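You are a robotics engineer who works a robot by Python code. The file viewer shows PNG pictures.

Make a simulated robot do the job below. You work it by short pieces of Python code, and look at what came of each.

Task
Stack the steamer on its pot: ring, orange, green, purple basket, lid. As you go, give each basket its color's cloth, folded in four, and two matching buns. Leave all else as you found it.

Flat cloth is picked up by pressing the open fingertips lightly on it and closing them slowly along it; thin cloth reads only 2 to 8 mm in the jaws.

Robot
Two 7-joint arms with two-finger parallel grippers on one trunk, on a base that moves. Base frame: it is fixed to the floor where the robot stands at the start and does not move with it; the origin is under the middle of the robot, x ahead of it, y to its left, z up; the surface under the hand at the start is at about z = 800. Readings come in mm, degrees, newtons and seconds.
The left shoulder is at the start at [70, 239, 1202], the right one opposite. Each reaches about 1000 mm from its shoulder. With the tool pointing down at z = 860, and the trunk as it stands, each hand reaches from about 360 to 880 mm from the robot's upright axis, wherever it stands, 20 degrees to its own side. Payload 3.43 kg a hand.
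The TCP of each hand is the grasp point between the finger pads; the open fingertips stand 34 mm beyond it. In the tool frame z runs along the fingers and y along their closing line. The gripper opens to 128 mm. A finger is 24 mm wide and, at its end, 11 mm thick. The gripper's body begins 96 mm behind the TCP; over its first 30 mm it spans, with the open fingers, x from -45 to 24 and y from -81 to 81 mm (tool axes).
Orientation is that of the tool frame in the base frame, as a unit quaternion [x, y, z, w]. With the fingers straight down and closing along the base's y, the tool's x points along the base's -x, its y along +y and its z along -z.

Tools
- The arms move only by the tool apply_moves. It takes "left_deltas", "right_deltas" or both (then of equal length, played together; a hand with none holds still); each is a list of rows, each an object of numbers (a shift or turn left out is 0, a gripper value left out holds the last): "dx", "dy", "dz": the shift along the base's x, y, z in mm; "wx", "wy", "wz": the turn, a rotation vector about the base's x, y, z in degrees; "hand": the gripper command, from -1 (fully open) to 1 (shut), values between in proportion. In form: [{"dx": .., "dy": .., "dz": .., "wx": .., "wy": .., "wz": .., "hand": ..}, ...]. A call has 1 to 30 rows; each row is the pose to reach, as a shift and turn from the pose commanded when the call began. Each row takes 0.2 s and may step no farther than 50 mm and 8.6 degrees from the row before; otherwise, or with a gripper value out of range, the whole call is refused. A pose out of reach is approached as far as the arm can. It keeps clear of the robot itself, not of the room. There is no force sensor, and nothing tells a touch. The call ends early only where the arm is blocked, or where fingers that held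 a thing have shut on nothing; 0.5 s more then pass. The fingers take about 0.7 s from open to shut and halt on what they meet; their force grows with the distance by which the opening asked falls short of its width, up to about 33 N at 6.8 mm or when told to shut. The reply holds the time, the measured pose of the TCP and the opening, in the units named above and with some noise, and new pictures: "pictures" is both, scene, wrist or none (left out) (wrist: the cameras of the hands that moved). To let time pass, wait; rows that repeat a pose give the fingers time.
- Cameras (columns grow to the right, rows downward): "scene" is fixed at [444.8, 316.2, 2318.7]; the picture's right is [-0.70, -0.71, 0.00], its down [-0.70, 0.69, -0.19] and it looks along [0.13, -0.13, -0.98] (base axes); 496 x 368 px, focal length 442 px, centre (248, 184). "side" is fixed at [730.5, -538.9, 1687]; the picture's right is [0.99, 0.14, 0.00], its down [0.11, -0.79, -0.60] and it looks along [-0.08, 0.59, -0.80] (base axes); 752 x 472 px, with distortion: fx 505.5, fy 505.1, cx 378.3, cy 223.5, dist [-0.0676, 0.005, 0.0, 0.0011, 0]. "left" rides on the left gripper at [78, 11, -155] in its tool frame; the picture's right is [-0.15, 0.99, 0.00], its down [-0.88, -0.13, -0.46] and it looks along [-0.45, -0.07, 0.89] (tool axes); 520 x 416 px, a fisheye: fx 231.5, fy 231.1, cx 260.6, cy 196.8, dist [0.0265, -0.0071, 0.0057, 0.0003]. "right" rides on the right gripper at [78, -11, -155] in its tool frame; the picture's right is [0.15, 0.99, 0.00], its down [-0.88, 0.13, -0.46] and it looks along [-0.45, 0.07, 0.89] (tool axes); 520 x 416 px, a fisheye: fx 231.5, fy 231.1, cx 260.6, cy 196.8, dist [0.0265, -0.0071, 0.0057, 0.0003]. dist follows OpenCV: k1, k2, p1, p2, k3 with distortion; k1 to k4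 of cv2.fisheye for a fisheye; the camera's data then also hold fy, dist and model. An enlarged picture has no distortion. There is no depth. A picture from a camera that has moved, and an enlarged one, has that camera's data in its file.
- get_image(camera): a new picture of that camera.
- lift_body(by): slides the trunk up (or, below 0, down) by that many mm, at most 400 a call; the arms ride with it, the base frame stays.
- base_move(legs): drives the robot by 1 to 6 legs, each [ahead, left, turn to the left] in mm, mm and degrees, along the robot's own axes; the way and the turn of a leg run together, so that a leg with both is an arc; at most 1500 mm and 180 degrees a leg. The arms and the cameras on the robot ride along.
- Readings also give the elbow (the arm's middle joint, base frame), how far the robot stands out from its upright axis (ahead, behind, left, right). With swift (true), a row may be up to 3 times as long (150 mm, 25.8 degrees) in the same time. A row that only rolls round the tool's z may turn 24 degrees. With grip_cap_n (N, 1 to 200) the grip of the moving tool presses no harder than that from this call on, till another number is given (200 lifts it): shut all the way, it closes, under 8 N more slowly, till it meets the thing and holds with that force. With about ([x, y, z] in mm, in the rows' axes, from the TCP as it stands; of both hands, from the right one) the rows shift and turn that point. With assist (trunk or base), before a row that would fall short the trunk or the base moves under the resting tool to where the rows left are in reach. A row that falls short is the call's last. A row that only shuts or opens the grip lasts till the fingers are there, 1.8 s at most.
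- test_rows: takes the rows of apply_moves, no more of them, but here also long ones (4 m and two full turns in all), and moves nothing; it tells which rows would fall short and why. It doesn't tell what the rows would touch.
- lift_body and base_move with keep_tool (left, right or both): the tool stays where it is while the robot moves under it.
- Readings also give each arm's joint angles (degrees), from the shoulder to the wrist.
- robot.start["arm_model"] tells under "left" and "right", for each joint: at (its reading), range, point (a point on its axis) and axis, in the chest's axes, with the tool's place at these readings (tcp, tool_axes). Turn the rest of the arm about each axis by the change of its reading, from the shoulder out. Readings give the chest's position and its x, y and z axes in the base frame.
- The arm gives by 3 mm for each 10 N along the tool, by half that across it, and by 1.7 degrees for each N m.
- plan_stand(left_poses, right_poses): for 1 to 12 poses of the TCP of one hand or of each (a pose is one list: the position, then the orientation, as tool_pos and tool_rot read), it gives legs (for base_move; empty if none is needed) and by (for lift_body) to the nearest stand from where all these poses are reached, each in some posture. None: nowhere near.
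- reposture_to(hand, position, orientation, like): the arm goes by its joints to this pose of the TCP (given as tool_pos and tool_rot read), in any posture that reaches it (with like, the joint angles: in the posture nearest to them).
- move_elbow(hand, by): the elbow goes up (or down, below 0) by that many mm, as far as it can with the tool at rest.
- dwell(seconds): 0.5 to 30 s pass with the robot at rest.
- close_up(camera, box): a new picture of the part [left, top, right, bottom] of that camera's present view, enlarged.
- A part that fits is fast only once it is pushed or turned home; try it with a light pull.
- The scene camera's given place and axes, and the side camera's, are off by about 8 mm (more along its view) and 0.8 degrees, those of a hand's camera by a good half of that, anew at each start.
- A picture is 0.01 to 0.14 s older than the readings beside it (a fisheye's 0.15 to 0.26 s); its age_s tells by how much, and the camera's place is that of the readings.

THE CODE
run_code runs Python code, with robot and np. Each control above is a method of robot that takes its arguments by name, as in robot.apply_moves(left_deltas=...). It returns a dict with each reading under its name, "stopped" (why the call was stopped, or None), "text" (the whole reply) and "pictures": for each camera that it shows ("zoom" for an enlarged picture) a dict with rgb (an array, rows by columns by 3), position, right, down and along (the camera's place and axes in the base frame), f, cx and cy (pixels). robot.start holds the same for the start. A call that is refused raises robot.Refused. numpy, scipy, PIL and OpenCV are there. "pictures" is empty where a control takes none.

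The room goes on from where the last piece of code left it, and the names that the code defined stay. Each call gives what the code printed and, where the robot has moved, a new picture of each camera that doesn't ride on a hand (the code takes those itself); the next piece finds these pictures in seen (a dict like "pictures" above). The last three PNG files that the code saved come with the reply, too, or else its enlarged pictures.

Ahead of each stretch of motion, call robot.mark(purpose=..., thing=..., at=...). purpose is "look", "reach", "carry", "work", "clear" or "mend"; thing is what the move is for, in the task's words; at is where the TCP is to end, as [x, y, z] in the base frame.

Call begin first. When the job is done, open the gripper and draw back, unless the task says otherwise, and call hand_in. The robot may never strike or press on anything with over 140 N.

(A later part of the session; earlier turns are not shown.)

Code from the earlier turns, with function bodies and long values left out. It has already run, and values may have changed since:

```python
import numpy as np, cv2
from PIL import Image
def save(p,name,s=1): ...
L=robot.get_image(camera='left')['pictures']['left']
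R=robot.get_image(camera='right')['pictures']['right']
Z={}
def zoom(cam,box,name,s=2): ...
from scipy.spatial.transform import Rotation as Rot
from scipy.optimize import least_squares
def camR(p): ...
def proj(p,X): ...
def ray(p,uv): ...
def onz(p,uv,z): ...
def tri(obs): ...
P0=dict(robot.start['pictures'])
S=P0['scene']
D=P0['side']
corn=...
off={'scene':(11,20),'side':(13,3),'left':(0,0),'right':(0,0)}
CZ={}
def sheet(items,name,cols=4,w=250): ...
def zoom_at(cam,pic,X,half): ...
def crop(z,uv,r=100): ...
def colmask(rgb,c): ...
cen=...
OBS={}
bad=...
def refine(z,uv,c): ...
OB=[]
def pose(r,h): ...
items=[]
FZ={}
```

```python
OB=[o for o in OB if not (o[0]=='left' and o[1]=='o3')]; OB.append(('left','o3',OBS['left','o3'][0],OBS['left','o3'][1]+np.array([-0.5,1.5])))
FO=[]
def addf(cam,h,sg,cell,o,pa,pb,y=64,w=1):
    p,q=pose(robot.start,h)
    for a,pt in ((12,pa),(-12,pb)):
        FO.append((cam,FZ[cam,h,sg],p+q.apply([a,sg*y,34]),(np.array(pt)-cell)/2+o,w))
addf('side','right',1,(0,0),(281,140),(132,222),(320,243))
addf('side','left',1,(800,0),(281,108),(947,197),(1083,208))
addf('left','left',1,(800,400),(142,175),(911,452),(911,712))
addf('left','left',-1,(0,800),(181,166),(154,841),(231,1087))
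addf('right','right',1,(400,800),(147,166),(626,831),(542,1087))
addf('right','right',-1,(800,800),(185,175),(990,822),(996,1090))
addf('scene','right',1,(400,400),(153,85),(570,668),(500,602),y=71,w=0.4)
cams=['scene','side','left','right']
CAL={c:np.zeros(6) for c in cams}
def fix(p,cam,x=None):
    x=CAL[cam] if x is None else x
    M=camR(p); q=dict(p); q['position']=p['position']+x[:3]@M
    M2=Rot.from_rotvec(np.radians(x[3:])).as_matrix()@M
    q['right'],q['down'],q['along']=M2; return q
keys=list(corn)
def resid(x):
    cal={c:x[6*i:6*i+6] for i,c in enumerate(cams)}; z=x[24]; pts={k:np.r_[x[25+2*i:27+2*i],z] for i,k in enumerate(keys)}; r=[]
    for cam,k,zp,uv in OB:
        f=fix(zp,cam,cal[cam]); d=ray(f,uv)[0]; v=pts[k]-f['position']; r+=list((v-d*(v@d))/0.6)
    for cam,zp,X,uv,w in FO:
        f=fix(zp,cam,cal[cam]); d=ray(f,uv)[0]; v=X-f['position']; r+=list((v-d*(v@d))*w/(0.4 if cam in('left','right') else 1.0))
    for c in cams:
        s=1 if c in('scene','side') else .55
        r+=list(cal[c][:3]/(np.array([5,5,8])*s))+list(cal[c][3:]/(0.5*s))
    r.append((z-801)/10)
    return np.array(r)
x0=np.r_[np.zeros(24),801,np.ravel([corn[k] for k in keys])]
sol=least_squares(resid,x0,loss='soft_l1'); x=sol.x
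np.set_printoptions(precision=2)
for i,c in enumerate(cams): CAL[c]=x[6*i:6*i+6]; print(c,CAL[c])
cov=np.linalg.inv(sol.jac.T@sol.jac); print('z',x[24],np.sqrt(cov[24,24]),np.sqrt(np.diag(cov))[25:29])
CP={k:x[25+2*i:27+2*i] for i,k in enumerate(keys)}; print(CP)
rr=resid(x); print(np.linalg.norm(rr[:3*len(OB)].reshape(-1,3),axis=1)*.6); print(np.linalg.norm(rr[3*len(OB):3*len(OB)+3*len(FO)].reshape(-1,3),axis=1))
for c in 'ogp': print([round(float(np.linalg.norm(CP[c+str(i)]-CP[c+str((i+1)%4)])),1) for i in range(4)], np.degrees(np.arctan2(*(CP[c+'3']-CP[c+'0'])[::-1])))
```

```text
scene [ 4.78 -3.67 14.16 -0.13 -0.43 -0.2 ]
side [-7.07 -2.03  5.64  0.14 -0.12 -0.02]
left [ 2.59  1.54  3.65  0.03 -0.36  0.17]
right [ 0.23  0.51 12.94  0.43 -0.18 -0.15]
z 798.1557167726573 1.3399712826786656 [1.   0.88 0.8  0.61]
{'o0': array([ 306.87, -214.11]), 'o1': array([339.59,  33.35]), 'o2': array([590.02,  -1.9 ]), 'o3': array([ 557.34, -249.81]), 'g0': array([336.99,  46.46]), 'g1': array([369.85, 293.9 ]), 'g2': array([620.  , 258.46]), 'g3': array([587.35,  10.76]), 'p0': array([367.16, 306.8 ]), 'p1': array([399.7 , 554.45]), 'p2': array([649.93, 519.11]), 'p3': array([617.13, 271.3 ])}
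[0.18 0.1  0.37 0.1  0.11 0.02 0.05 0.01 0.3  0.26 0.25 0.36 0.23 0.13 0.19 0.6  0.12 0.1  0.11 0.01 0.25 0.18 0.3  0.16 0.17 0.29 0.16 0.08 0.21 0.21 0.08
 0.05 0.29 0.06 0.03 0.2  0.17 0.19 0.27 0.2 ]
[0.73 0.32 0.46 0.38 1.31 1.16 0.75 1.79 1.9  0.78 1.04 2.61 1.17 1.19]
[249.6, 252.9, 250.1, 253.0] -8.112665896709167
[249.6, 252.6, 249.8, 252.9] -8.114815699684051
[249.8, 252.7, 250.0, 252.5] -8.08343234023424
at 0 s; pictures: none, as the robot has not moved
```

```python
def fix(p,cam,x=None):
    x=CAL[cam] if x is None else x
    M=camR(p); q=dict(p); q['position']=p['position']+x[:3]@M
    M2=Rot.from_rotvec(np.radians(x[3:6])).as_matrix()@M
    q['right'],q['down'],q['along']=M2
    if len(x)>6:
        q['f']=p['f']*(1+x[6]/100)
        if 'fy' in p: q['fy']=p['fy']*(1+x[6]/100)
    return q
def resid(x,fs=1.0):
    cal={c:x[7*i:7*i+7] for i,c in enumerate(cams)}; z=x[28]; pts={k:np.r_[x[29+2*i:31+2*i],z] for i,k in enumerate(keys)}; r=[]
    for cam,k,zp,uv in OB:
        f=fix(zp,cam,cal[cam]); d=ray(f,uv)[0]; v=pts[k]-f['position']; r+=list((v-d*(v@d))/0.3)
    for cam,zp,X,uv,w in FO:
        f=fix(zp,cam,cal[cam]); d=ray(f,uv)[0]; v=X-f['position']; r+=list((v-d*(v@d))*w/(0.4 if cam in('left','right') else 1.0))
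    for c in cams:
        s=1 if c in('scene','side') else .55
        r+=list(cal[c][:3]/(np.array([5,5,10])*s))+list(cal[c][3:6]/(0.5*s))+[cal[c][6]/fs]
    r.append((z-801)/10)
    return np.array(r)
x0=np.r_[np.zeros(28),801,np.ravel([corn[k] for k in keys])]
for fs in (0.01,1.0):
    sol=least_squares(resid,x0,loss='soft_l1',args=(fs,)); x=sol.x; print('cost',sol.cost)
    for i,c in enumerate(cams): print(c,x[7*i:7*i+7])
    cov=np.linalg.inv(sol.jac.T@sol.jac); print('z',x[28],np.sqrt(cov[28,28]))
    C2={k:x[29+2*i:31+2*i] for i,k in enumerate(keys)}; print(C2['o0'],C2['p2'])
    rr=resid(x,fs); print(np.linalg.norm(rr[:3*len(OB)].reshape(-1,3),axis=1)*.3); print(rr[3*len(OB):3*len(OB)+3*len(FO)].reshape(-1,3))
    for c in 'o': print([round(float(np.linalg.norm(C2[c+str(i)]-C2[c+str((i+1)%4)])),1) for i in range(4)])
```

```text
cost 23.197710502420072
scene [ 4.98 -3.7  14.97 -0.12 -0.42 -0.2   0.  ]
side [-6.89 -1.23  6.75  0.09 -0.11 -0.02  0.  ]
left [ 2.42  1.4   3.31  0.07 -0.4   0.17 -0.  ]
right [ 0.17  0.34 12.9   0.48 -0.2  -0.16 -0.  ]
z 798.4456265761875 0.906096846016472
[ 307.21 -213.75] [649.91 519.02]
[0.16 0.07 0.33 0.06 0.1  0.07 0.1  0.05 0.23 0.14 0.18 0.33 0.19 0.13 0.2  0.5  0.07 0.13 0.08 0.07 0.28 0.16 0.26 0.12 0.15 0.21 0.1  0.06 0.17 0.1  0.04
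 0.06 0.17 0.1  0.02 0.07 0.15 0.2  0.17 0.12]
[[-0.99  0.03  0.45]
 [-0.55  0.13  0.32]
 [-0.2   0.28  0.52]
 [-0.1   0.26  0.44]
 [-0.98 -0.59 -0.48]
 [ 1.06 -0.62  0.31]
 [-0.54  0.46 -0.37]
 [ 1.56  1.18  0.22]
 [-1.66 -0.42 -0.73]
 [ 0.61 -0.64  0.02]
 [-0.57  0.59 -0.37]
 [ 2.48  0.51  1.  ]
 [-0.3  -1.17  0.39]
 [ 0.32 -1.15  0.41]]
[249.4, 252.7, 249.9, 252.8]
cost 20.418519997337818
scene [ 2.63 -1.98  2.87 -0.18 -0.52 -0.21  0.7 ]
side [-6.62 -0.32  3.65  0.04 -0.08 -0.07  0.21]
left [ 2.36  1.48  4.89  0.04 -0.42  0.15 -0.56]
right [ 0.41  0.55 14.3   0.43 -0.13 -0.18 -0.58]
z 798.6214637534719 0.8968935771746951
[ 306.45 -214.08] [649.65 519.25]
[0.15 0.09 0.31 0.12 0.12 0.13 0.12 0.06 0.15 0.14 0.15 0.26 0.14 0.17 0.15 0.38 0.1  0.07 0.04 0.06 0.4  0.09 0.25 0.15 0.17 0.19 0.05 0.03 0.17 0.1  0.05
 0.05 0.08 0.1  0.09 0.11 0.15 0.11 0.08 0.13]
[[-0.51  0.24  0.41]
 [-0.11  0.34  0.31]
 [ 0.05  0.05  0.05]
 [ 0.12  0.03 -0.01]
 [-1.2  -0.25 -0.46]
 [ 0.98 -0.33  0.35]
 [-0.68  0.1  -0.26]
 [ 1.56  0.87  0.34]
 [-1.95 -0.21 -0.74]
 [ 0.43 -0.42  0.02]
 [-0.76  0.34 -0.36]
 [ 2.38  0.35  0.99]
 [-0.05 -1.08  0.37]
 [ 0.53 -1.05  0.38]]
[249.7, 253.0, 250.3, 253.1]
at 0 s; pictures: none, as the robot has not moved
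```

```python
sol=least_squares(resid,x0,loss='soft_l1',args=(0.01,)); x=sol.x
for i,c in enumerate(cams): CAL[c]=x[7*i:7*i+6]
CP={k:x[29+2*i:31+2*i] for i,k in enumerate(keys)}
def zm(cam,box): return fix(robot.close_up(camera=cam,box=box)['pictures']['zoom'],cam)
def circ(c,n=180,a0=0,a1=360):
    a=np.radians(np.linspace(a0,a1,n)); return np.stack([c[0]+c[3]*np.cos(a),c[1]+c[3]*np.sin(a),np.full(n,c[2])],1)
def fitc(obs,c0,fixed={}):
    free=[i for i in range(4) if i not in fixed]; c0=np.array(c0,float)
    for i,v in fixed.items(): c0[i]=v
    def f(y):
        c=c0.copy(); c[free]=y; r=[]
        for p,uv in obs:
            W=onz(p,uv,c[2]); r+=list(np.hypot(W[:,0]-c[0],W[:,1]-c[1])-c[3])
        return np.array(r)
    s=least_squares(f,c0[free],loss='soft_l1',f_scale=0.5); c=c0.copy(); c[free]=s.x; return c,float(np.sqrt(np.mean(f(s.x)**2)))
def draw(p,circs=[],pts=[],name='a.png',s=2,lines=[]):
    im=cv2.resize(p['rgb'].astype(np.uint8),None,fx=s,fy=s,interpolation=cv2.INTER_CUBIC)
    cols=[(255,0,0),(0,255,255),(0,0,255),(255,0,255),(0,255,0),(255,255,0)]
    for i,c in enumerate(circs):
        for u,v in proj(p,circ(c,90))*s:
            if abs(u)<5000 and abs(v)<5000: cv2.circle(im,(int(u),int(v)),1,cols[i%6],-1)
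    for i,X in enumerate(pts):
        u,v=proj(p,X)[0]*s; cv2.drawMarker(im,(int(u),int(v)),cols[i%6],cv2.MARKER_CROSS,10,1)
    for i,Ln in enumerate(lines):
        cv2.polylines(im,[np.round(proj(p,Ln)*s).astype(np.int32)],False,cols[i%6],1)
    if name: Image.fromarray(im).save(name)
    return im
F={k:fix(v,'side' if k.endswith('_s') else 'scene') for k,v in Z.items()}
A=np.array
ring_out=fitc([(F['ring_c'],A([(487,93),(151,430),(810,410),(250,187),(720,192),(700,662),(240,660)])/2),(F['ring_s'],A([(127,325),(879,370),(520,614),(250,537),(780,535),(200,181),(800,208)])/1.5)],[790,390,810,115]);print('ring outer',ring_out)
ring_in=fitc([(F['ring_c'],A([(490,194),(256,425),(708,415),(482,643)])/2),(F['ring_s'],A([(243,325),(762,365),(520,525),(490,162)])/1.5)],[790,390,810,80]);print('ring inner',ring_in)
col=fitc([(F['ring_c'],A([(485,130),(190,425),(763,405),(475,704)])/2),(F['ring_s'],A([(178,300),(836,340),(520,551),(490,92)])/1.5)],[790,390,825,100]);print('collar',col)
bt=fitc([(F['bask_c'],A([(372,70),(157,280),(588,270),(372,474)])/2),(F['bask_s'],A([(490,37),(248,245),(757,280),(520,486)])/1.5)],[780,-100,1000,100]);print('basket lip outer',bt)
bi=fitc([(F['bask_c'],A([(372,77),(164,280),(580,270),(372,467)])/2),(F['bask_s'],A([(490,44),(257,245),(748,280),(520,476)])/1.5)],[780,-100,1000,100]);print('basket lip inner',bi)
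bs=fitc([(F['bask_c'],A([(372,62),(136,290),(606,280),(372,503)])/2),(F['bask_s'],A([(224,250),(776,290),(520,517)])/1.5)],[780,-100,1000,100]);print('basket shoulder',bs)
draw(F['ring_s'],[ring_out[0],ring_in[0],col[0]],name='a.png',s=1.5); draw(F['bask_s'],[bt[0],bi[0],bs[0]],name='b.png',s=1.5); draw(F['bask_c'],[bt[0],bi[0],bs[0]],name='c.png',s=2)
```

```text
ring outer (array([778.46, 393.64, 811.22, 124.4 ]), 1.410293630672033)
ring inner (array([778.5 , 392.3 , 812.33,  85.42]), 0.31669623463900903)
collar (array([778.38, 392.57, 823.95, 107.82]), 0.5082363098844105)
basket lip outer (array([ 784.79, -135.12, 1013.85,  108.37]), 0.71128823962311)
basket lip inner (array([ 784.93, -134.99, 1013.41,  104.62]), 0.5514971342101616)
basket shoulder (array([ 784.75, -134.53, 1002.44,  118.8 ]), 0.3165417527195745)
at 0 s; pictures: a.png, b.png, c.png
```

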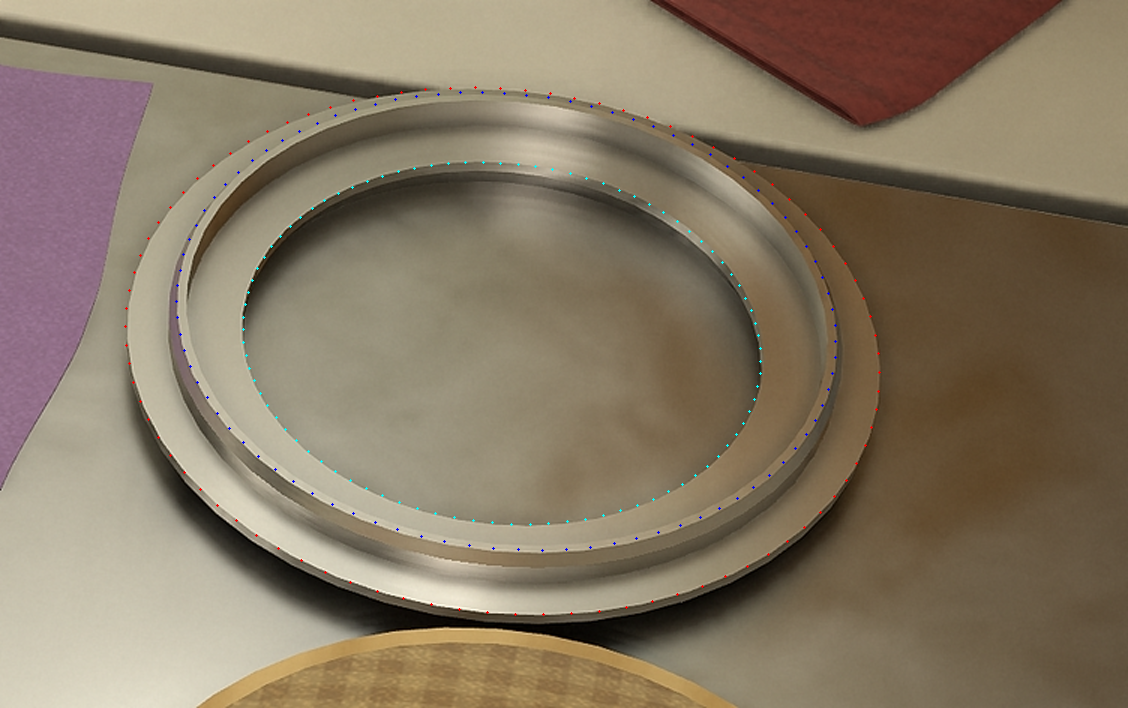

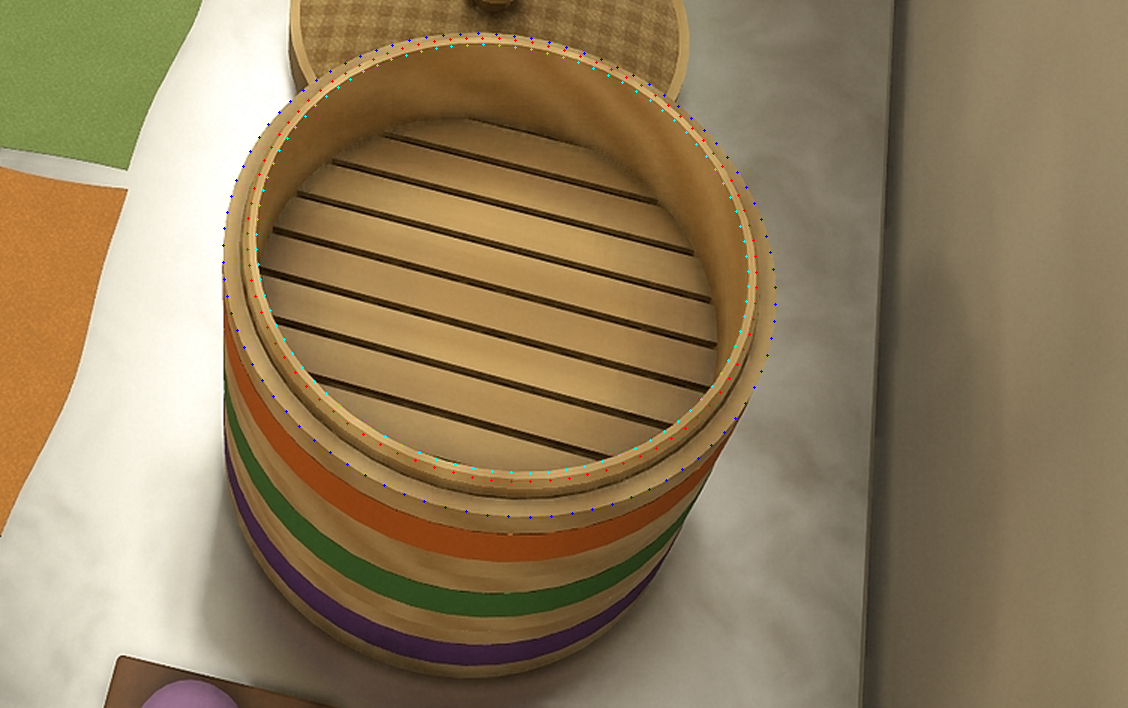

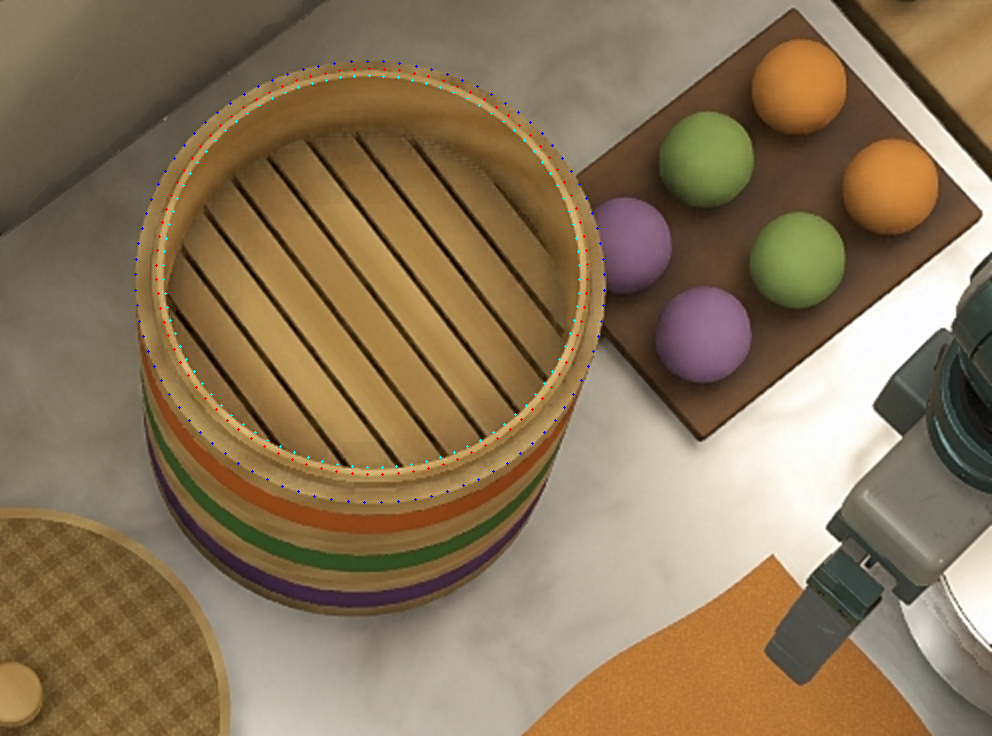

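```python
F['pot_s']=zm('side',[115,350,309,472]); F['pot_r']=zm('right',[100,10,275,150]); F['pot_l']=zm('left',[5,120,125,216])
for k in ['pot_s','pot_r','pot_l']: save(F[k],k+'.png',1.5 if k=='pot_s' else 2)
```

```text
at 0 s; pictures: pot_s.png, pot_r.png, pot_l.png
```

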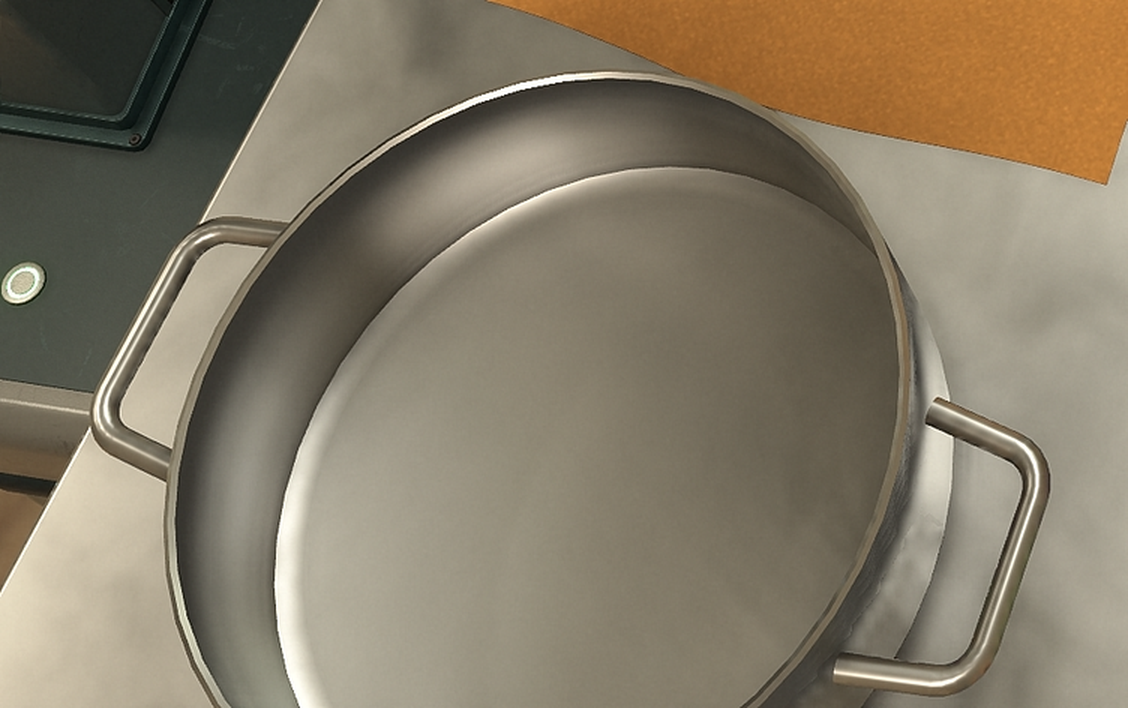

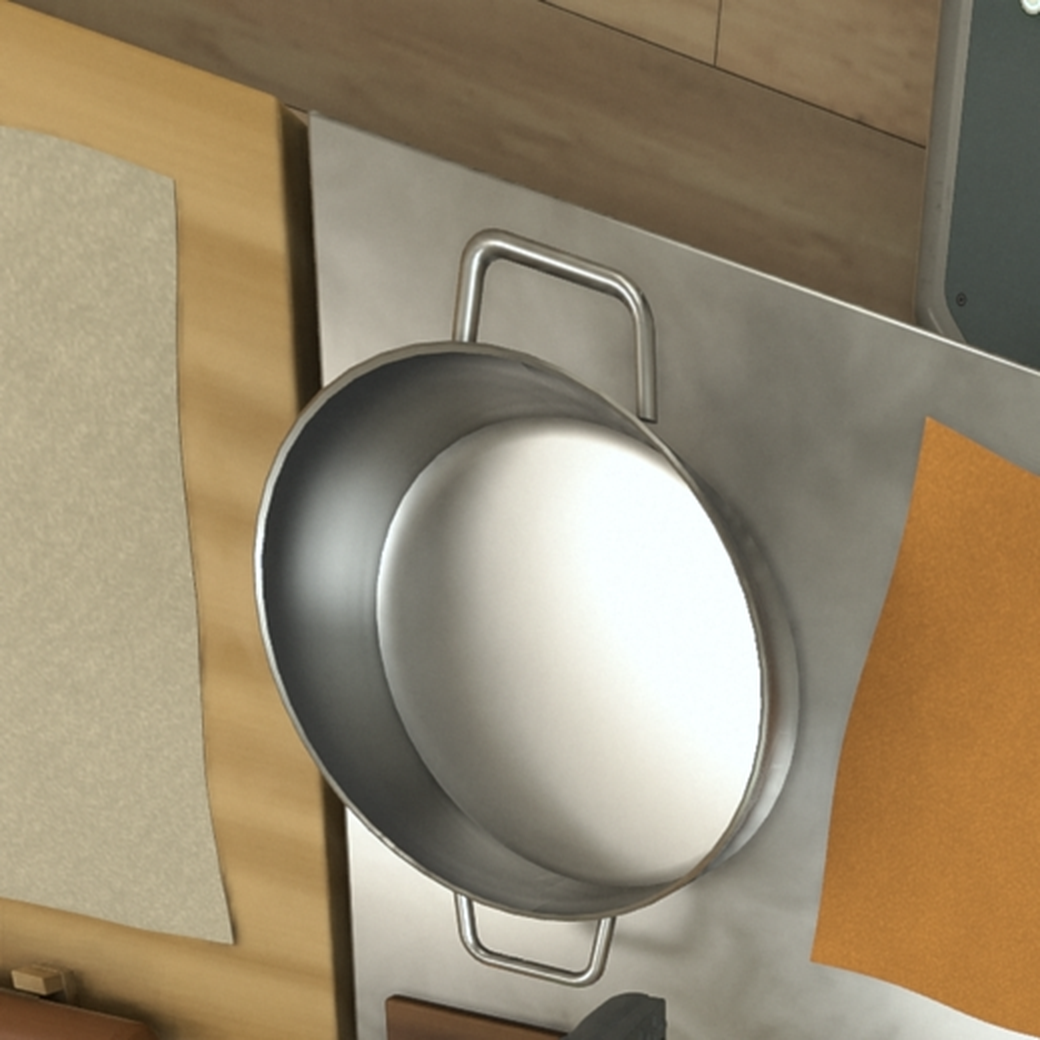

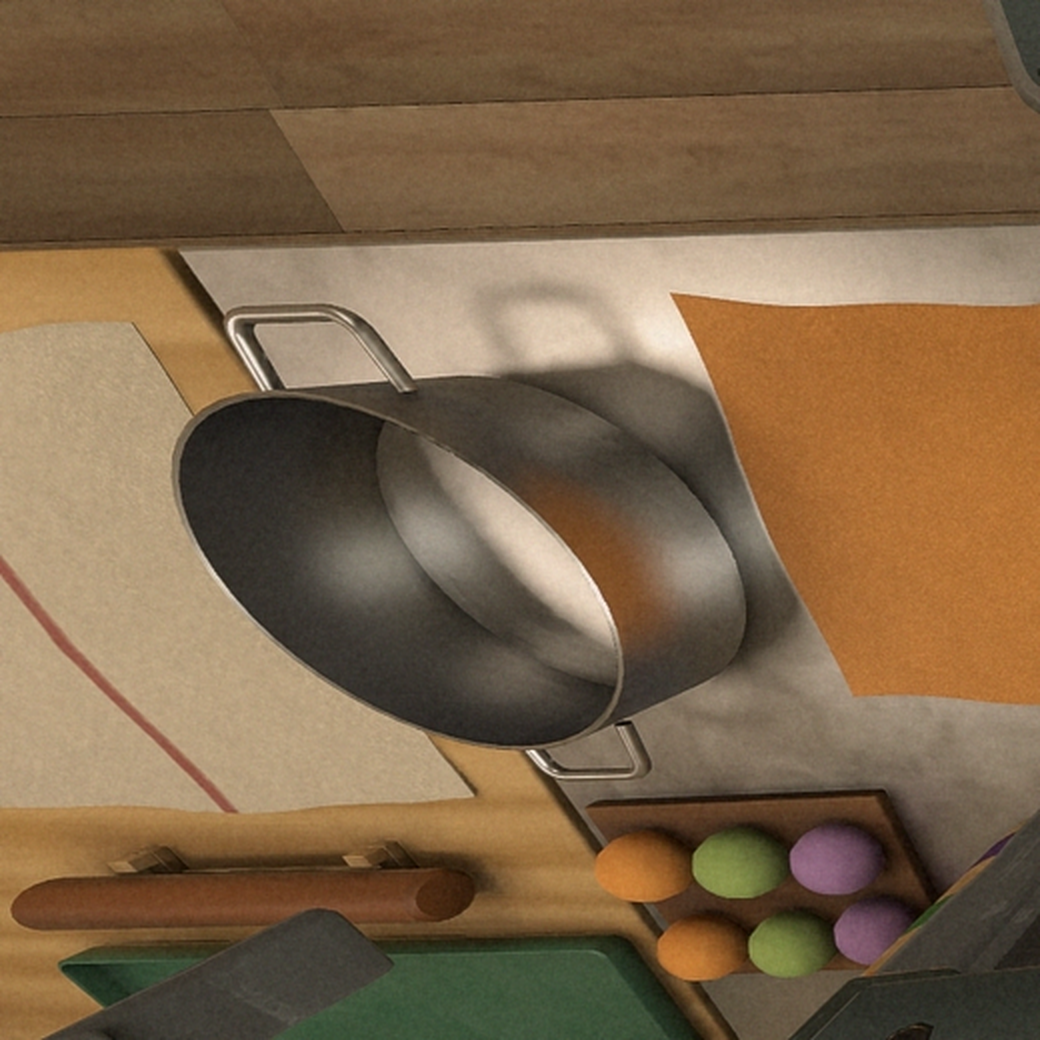

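```python
po={'pot_s':A([(164,520),(610,70),(912,370),(218,706),(765,706),(330,182)])/1.5,'pot_r':A([(254,570),(450,341),(768,695),(565,920),(324,772)])/2,'pot_l':A([(172,470),(275,391),(624,665),(520,749),(300,659)])/2,'pot_c':A([(769,365),(530,620),(243,445),(640,147)])/2}
pot=fitc([(F[k],v) for k,v in po.items()],[420,-360,900,105]); print('pot rim outer',pot)
for k,v in po.items(): print(k,fitc([(F[k],v)],pot[0],{2:pot[0][2],3:pot[0][3]}))
print('pot inner',fitc([(F['pot_s'],A([(175,520),(610,79),(901,370),(228,706),(748,706)])/1.5)],pot[0],{2:pot[0][2]}))
print('floor',fitc([(F['bask_s'],A([(470,118),(385,133),(330,162),(657,200),(695,252),(712,300)])/1.5),(F['bask_c'],A([(357,133),(305,139),(268,156),(233,179),(205,208),(412,139)])/2)],[785,-135,960,104.5],{0:784.8,1:-135,3:104.6}))
F['lid_c']=zm('scene',[165,120,265,200]); save(F['lid_c'],'a.png',2)
F['bun_c']=zm('scene',[290,42,380,118]); save(F['bun_c'],'b.png',2)
F['bun_s']=zm('side',[325,390,455,472]); save(F['bun_s'],'c.png',1.5)
```

```text
pot rim outer (array([ 431.63, -363.82,  881.6 ,  102.13]), 0.5845664260210015)
pot_s (array([ 431.8 , -363.56,  881.6 ,  102.13]), 0.5131121095232484)
pot_r (array([ 431.43, -363.8 ,  881.6 ,  102.13]), 0.30065187072892086)
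pot_l (array([ 431.41, -363.88,  881.6 ,  102.13]), 0.845670527938278)
pot_c (array([ 432.01, -363.98,  881.6 ,  102.13]), 0.42241054860460586)
pot inner (array([ 431.71, -363.94,  881.6 ,   99.43]), 0.07899174527193774)
floor (array([ 784.8 , -135.  ,  951.61,  104.6 ]), 0.7811642906903801)
at 0 s; pictures: a.png, b.png, c.png
```

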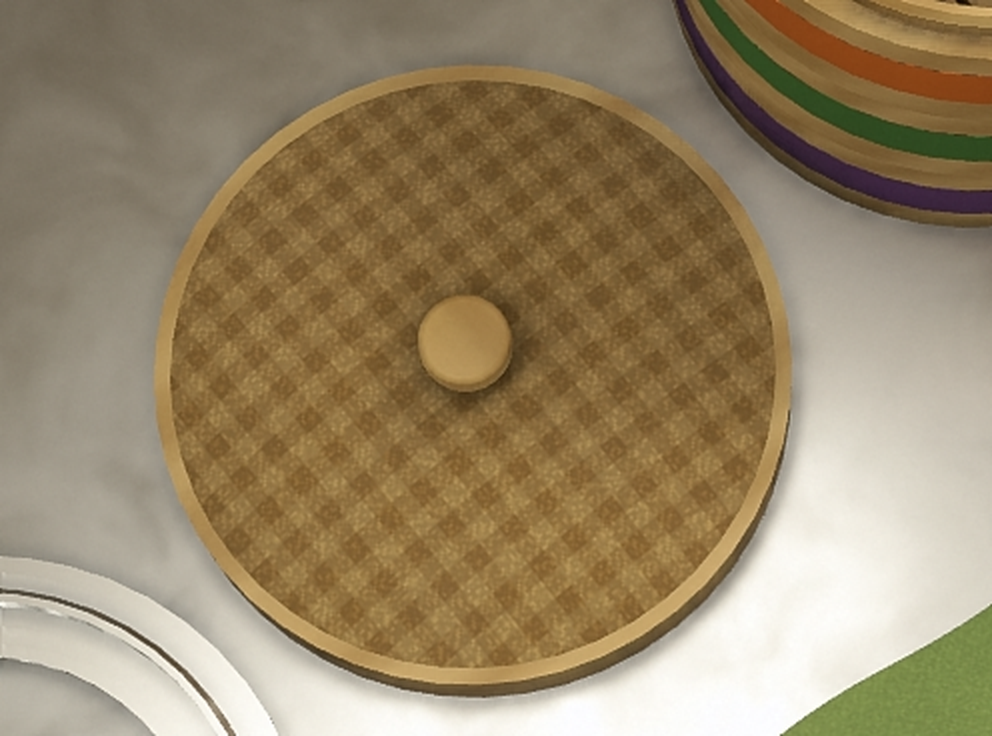

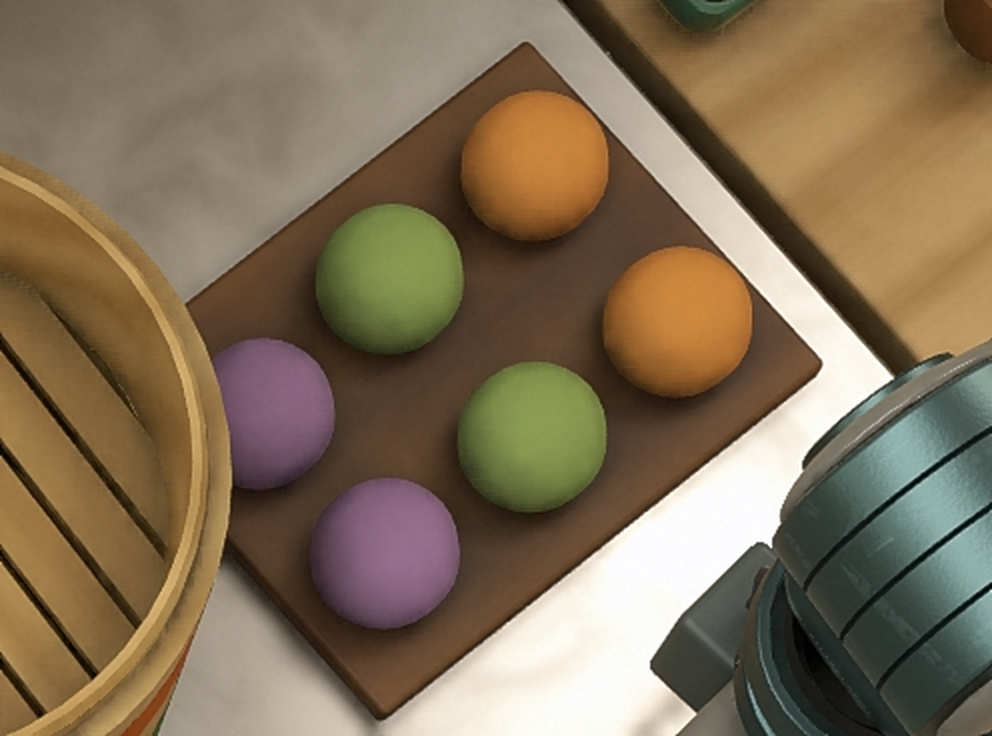

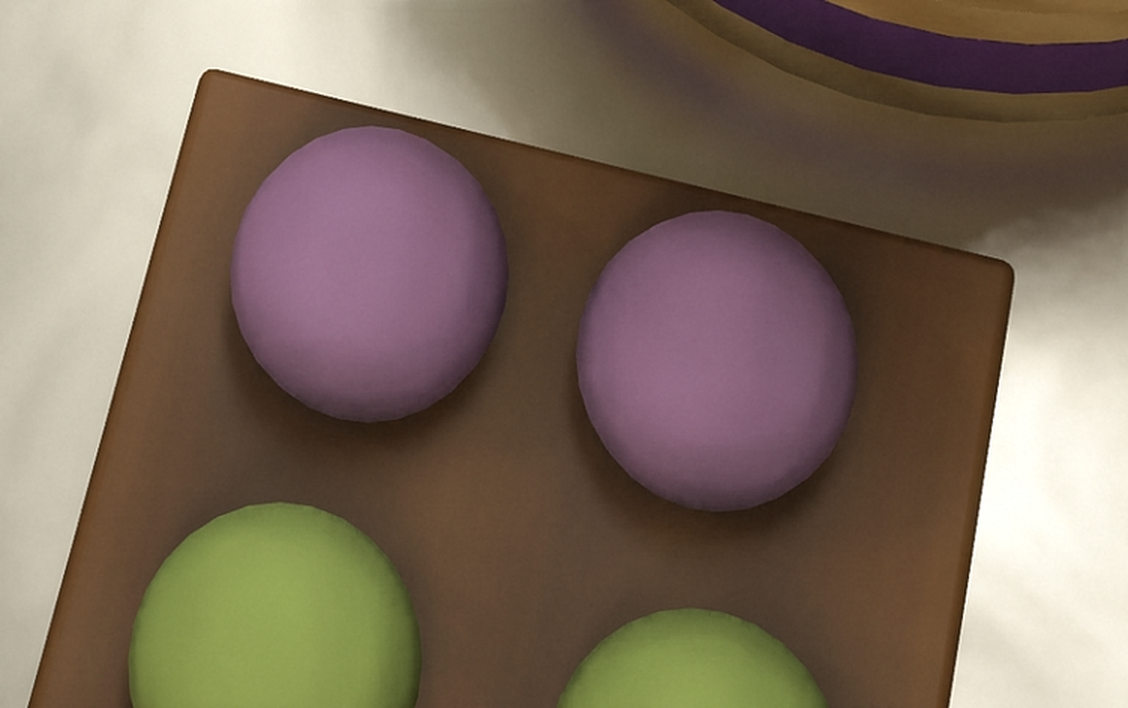

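```python
bc={'p1':(385,553),'p2':(261,414),'g1':(532,437),'g2':(390,279),'o1':(677,321),'o2':(535,165)}
bl={'p1':(837,859),'p2':(880,931),'g1':(740,863),'g2':(793,943),'o1':(643,866),'o2':(703,948)}
bsd={'p1':(369,274),'p2':(717,361)}
BUN={}
for k in bc:
    o=[(F['bun_c'],A(bc[k])/2),(F['pot_l'],A(bl[k])/2)]
    if k in bsd: o.append((F['bun_s'],A(bsd[k])/1.5))
    BUN[k]=tri(o); print(k,BUN[k])
print('width',np.linalg.norm(np.diff(onz(F['bun_s'],A([(231,274),(508,274)])/1.5,822),axis=0)))
print('board',tri([(F['bun_c'],A((381,712))/2),(F['bun_s'],A((207,70))/1.5),(F['pot_l'],A((884,793))/2)]))
lid=fitc([(F['lid_c'],A([(475,65),(155,380),(791,370),(475,683)])/2),(F['lid_s'],A([(174,420),(545,131),(965,465),(300,200)])/1.5)],[790,140,830,118]);print('lid',lid)
kn=fitc([(F['lid_c'],A([(465,294),(418,342),(512,342),(465,386)])/2),(F['lid_s'],A([(527,335),(643,335),(583,284),(585,377)])/1.5)],[790,140,860,18]);print('knob',kn)
print('table edge',onz(F['pot_r'],A([(312,112),(1040,372),(355,1040)])/2,797), onz(F['bask_s'],A([(886,100),(862,700)])/1.5,797))
print('basket bottom',fitc([(F['bun_s'],A([(700,22),(850,92),(1000,121),(1120,115)])/1.5)],[785,-135,797,119],{0:784.8,1:-135,3:118.8}))
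draw(F['lid_s'],[lid[0],kn[0]],name='a.png',s=1.5)
```

```text
p1 [ 672.99 -307.55  823.63]
p2 [ 742.99 -314.09  823.17]
g1 [ 665.54 -378.54  825.18]
g2 [ 745.57 -387.33  823.47]
o1 [ 658.37 -450.43  825.53]
o2 [ 738.83 -458.13  825.21]
width 54.78338202607288
board [ 633.61 -267.33  803.53]
lid (array([787.43, 128.21, 828.75, 118.81]), 0.22432027536070812)
knob (array([786.92, 128.27, 874.42,  17.18]), 0.16957717778580542)
table edge [[ 249.98 -466.29  797.  ]
 [ 284.61 -166.51  797.  ]
 [ 645.   -514.38  797.  ]] [[1029.38  124.28  797.  ]
 [ 990.09 -236.11  797.  ]]
basket bottom (array([ 784.8 , -135.  ,  801.16,  118.8 ]), 0.35284594659747065)
at 0 s; pictures: a.png
```

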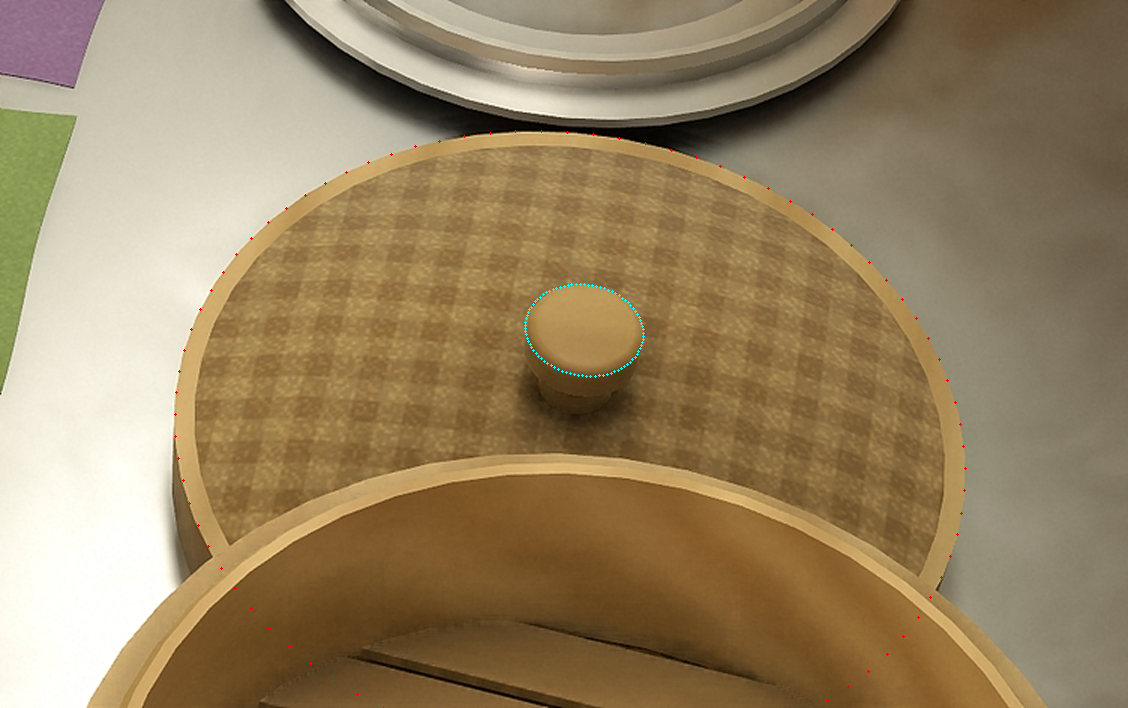

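```python
from scipy.spatial.transform import Slerp
R0=Rot.from_quat([0,1,0,0])
def RD(yaw=0,tilt=None):
    r=Rot.from_euler('z',yaw,degrees=True)*R0
    return r if tilt is None else Rot.from_rotvec(np.radians(tilt))*r
def hw(w): return float(np.clip(1-w/64,-1,1))
last=robot.start
CMD={h:[*pose(last,h),128.] for h in('left','right')}
def plan(h,wps,start=None,blend=40):
    """wps: (pos, rot, width, mm per row); returns dense timed path"""
    p,q,w=start or CMD[h]; Ps=[A(p,float)];Qs=[q];Ws=[w];T=[0.];Bs=[0]
    for wp in wps:
        p2=Ps[-1] if wp[0] is None else A(wp[0],float); q2=Qs[-1] if wp[1] is None else wp[1]; w2=Ws[-1] if wp[2] is None else wp[2]; v=wp[3]
        dt=-v if v<0 else max(np.linalg.norm(p2-Ps[-1])/v,np.degrees((q2*Qs[-1].inv()).magnitude())/7.3,0.3)
        Ps.append(p2);Qs.append(q2);Ws.append(w2);T.append(T[-1]+dt)
    return A(T),A(Ps),Rot.concatenate(Qs),A(Ws)
def sample(pl,n,sm=0.8):
    T,Ps,Qs,Ws=pl; sl=Slerp(T,Qs); out=[]; k=T[-1]/(n-sm)
    for i in range(1,n+1):
        ts=np.clip((i-sm/2+np.linspace(-sm/2,sm/2,7))*k if i<n else np.full(7,T[-1]),0,T[-1])
        p=A([np.interp(ts,T,Ps[:,j]).mean() for j in range(3)]); out.append((p,sl(ts).mean(),float(np.interp(ts,T,Ws).mean())))
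    return out
def rows(h,smp,base=None):
    p0,q0,_=base or CMD[h]; o=[]
    for p,q,w in smp:
        d=p-p0; r=np.degrees((q*q0.inv()).as_rotvec())
        o.append(dict(dx=float(d[0]),dy=float(d[1]),dz=float(d[2]),wx=float(r[0]),wy=float(r[1]),wz=float(r[2]),hand=hw(w)))
    return o
def yawof(q):
    x=q.apply([1,0,0]); return (np.degrees(np.arctan2(x[1],x[0]))-180+180)%360-180
def show(r):
    for h in('left','right'):
        p,q=pose(r,h); e=np.degrees((q*CMD[h][1].inv()).as_rotvec())
        print(f"{h}: {p} err {p-CMD[h][0]} rot err {e} w {r[h+'_gripper_width']} j {r[h+'_joint angles']} elbow {r[h+'_elbow']}")
    print('t',r['t'],'stopped',r['stopped'],'chest',r['chest position'],'base',r['robot x, y, heading'])
def go(left=None,right=None,pics=None,sm=0.8,quiet=False,**kw):
    global last
    pls={h:plan(h,w) for h,w in(('left',left),('right',right)) if w}
    n=int(np.ceil(max(p[0][-1] for p in pls.values())+sm-1e-6)); S_={h:sample(p,n,sm) for h,p in pls.items()}
    nc=int(np.ceil(n/30)); edges=np.linspace(0,n,nc+1).round().astype(int)
    for a,b in zip(edges[:-1],edges[1:]):
        args={h+'_deltas':rows(h,s[a:b]) for h,s in S_.items()}
        if pics and b==n: args['pictures']=pics
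        r=robot.apply_moves(**args,**kw); last=r
        for h,s in S_.items(): CMD[h]=list(s[b-1])
        if r['stopped']:
            print(r['text'])
            for h in S_: CMD[h][0],CMD[h][1]=pose(r,h)
            break
    if not quiet: print(n,'rows'); show(r)
    return r
def test(left=None,right=None):
    args={h+'_deltas':rows(h,[(A(p,float),q,128) for p,q in w]) for h,w in(('left',left),('right',right)) if w}
    try: r=robot.test_rows(**args); print(r['text'])
    except Exception as e: print('ERR',e)
POT=A([431.6,-363.8]); RING=A([778.5,392.5]); BAS=A([784.8,-135.0]); LID=A([787.2,128.2])
test(left=[((674,392.5,900),RD(90)),((674,392.5,835),RD(90)),((660,380,945),RD(90)),((470,130,945),RD(45)),((431.6,-259,945),RD(0)),((431.6,-259,905),RD(0))],
     right=[((785,-247,1090),RD(0))]*6)
```

```text
every row is in reach
at 0 s; pictures: scene, side
```

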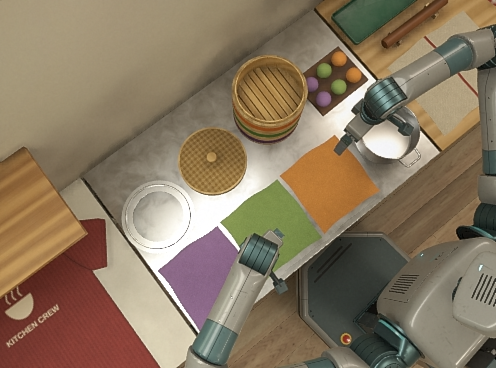

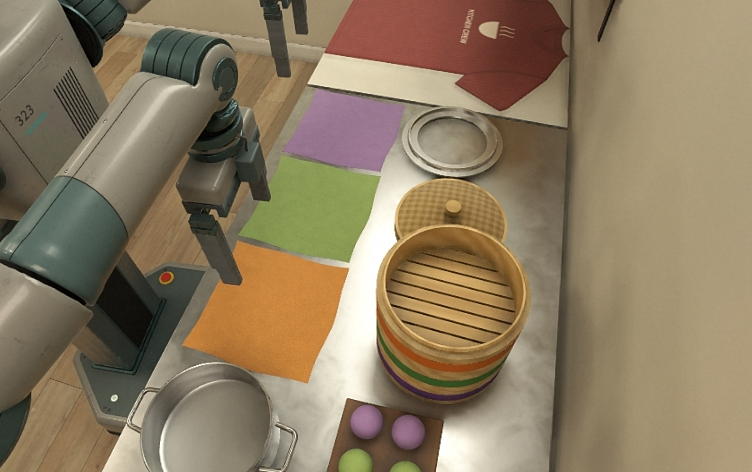

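```python
robot.mark(purpose='reach',thing='ring',at=[674,392.5,835.5])
r=go(left=[((665,388,940),RD(90),58,40),((674,392.5,880),RD(90),58,30)],right=[((784.8,-246.7,1085),RD(0),44,30)],pics='wrist')
def cam(name): return fix(robot.get_image(camera=name)['pictures'][name],name)
pl=cam('left'); pr=cam('right')
draw(pl,[ring_out[0],ring_in[0],col[0]],pts=[np.r_[CP['p3'],798.4],np.r_[CP['g2'],798.4]],name='a.png'); draw(pr,[bt[0],bi[0],bs[0]],name='b.png')
```

```text
16 rows
left: [672.6 391.5 881. ] err [-1.4 -1.   1. ] rot err [0.   0.32 0.16] w 57.6 j [92.6, 48.5, -107.4, 82.1, -86.1, 75.0, -57.1] elbow [377.0, 540.0, 1206.0]
right: [ 783.9 -247.2 1085.3] err [-0.9 -0.5  0.3] rot err [-0.34 -0.    0.34] w 44.1 j [100.8, 23.2, -92.2, 51.7, -83.8, 97.5, -151.6] elbow [470.0, -378.0, 1277.0]
t 4.6 stopped None chest [5.9, 0.7, 1201.5] base [-0.6, -0.2, 0.1]
at 5 s; pictures: scene, side, a.png, b.png
```

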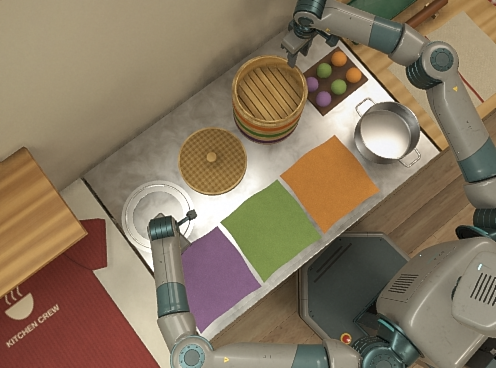

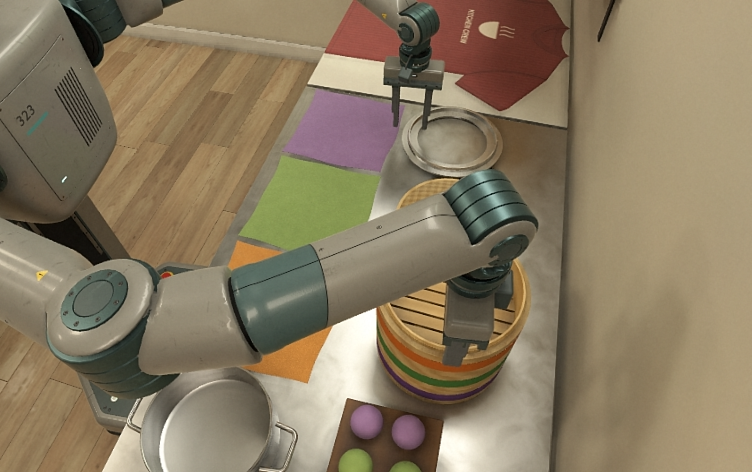

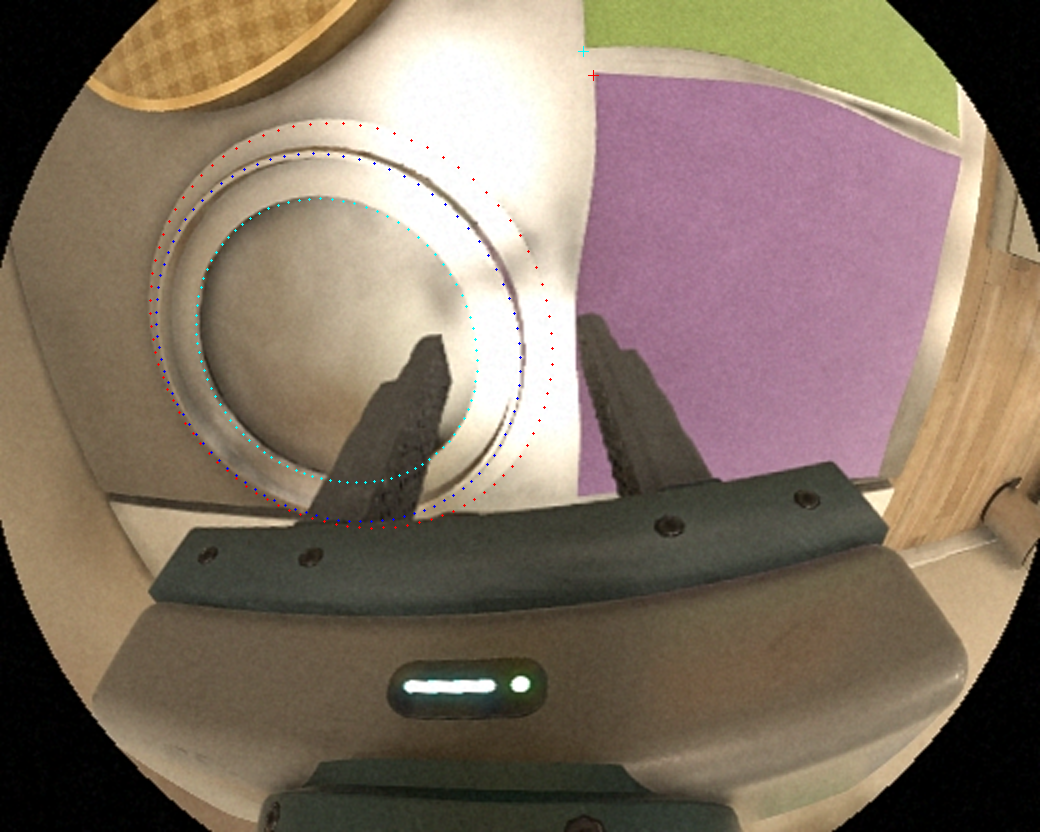

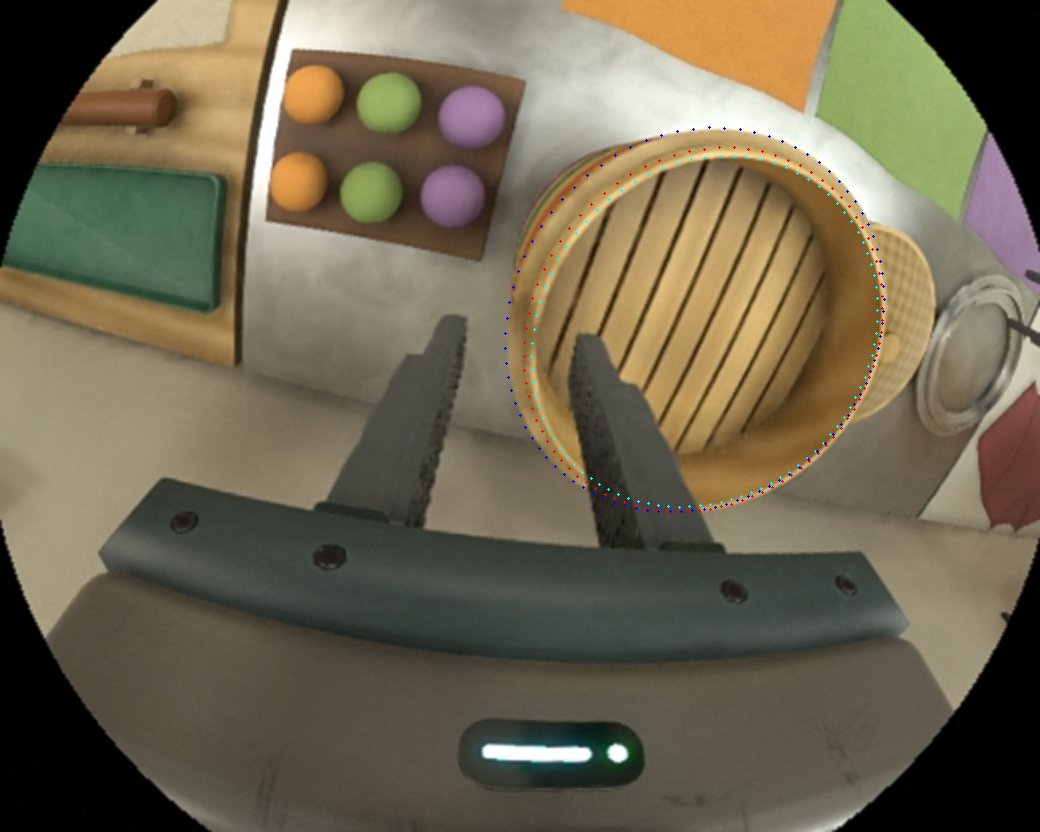

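```python
def rebase(hs=('left','right'),n=4):
    rs=[robot.get_image(camera='scene') for i in range(n)]
    for h in hs:
        if h+'_tool_pos' in rs[0]:
            CMD[h][0]=np.mean([pose(r,h)[0] for r in rs],0); CMD[h][1]=Rot.concatenate([pose(r,h)[1] for r in rs]).mean()
        else: CMD[h][0],CMD[h][1]=pose(last,h)
    return rs
rs=rebase(); print(rs[0].keys(), [r.get('left_tool_pos') for r in rs])
robot.mark(purpose='reach',thing='ring',at=[674,392,835.5])
r=go(left=[((674,392,835.5),RD(90),58,15),(None,None,58,-0.5),(None,None,36,-2),(None,None,20,-1.5)])
robot.mark(purpose='carry',thing='ring',at=[431.6,-259.3,908])
r=go(left=[((672,390,865),None,0,12),((655,375,930),RD(88),0,25)])
ps=zm('side',[350,60,550,186]); save(ps,'a.png',1.5)
pl=cam('left'); save(pl,'b.png',2)
```

```text
dict_keys(['stopped', 'text', 'taken', 'pictures']) [None, None, None, None]
8 rows
left: [673.8 392.4 835.7] err [-0.2  0.4  0.2] rot err [ 0.    0.   -0.32] w 36.9 j [88.3, 47.6, -107.6, 80.2, -88.0, 71.0, -57.9] elbow [381.0, 535.0, 1183.0]
right: [ 783.4 -247.3 1085.4] err [-0.5 -0.1  0.1] rot err [0. 0. 0.] w 44.1 j [100.8, 23.3, -92.2, 51.9, -83.8, 97.6, -151.5] elbow [469.0, -379.0, 1277.0]
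t 7.7 stopped None chest [6.0, 0.8, 1201.5] base [-0.6, -0.2, 0.1]
7 rows
left: [654.8 375.5 929.7] err [-0.2  0.5 -0.3] rot err [-0.   -0.16  0.06] w 36.9 j [97.2, 50.5, -106.4, 89.0, -85.4, 78.9, -54.4] elbow [366.0, 550.0, 1230.0]
right: [ 783.6 -247.1 1085.4] err [-0.3  0.1  0.1] rot err [0. 0. 0.] w 44.1 j [100.8, 23.3, -92.2, 51.9, -83.8, 97.6, -151.5] elbow [469.0, -379.0, 1277.0]
t 9.7 stopped None chest [6.2, 1.0, 1201.4] base [-0.6, -0.2, 0.1]
at 10 s; pictures: scene, side, a.png, b.png
```

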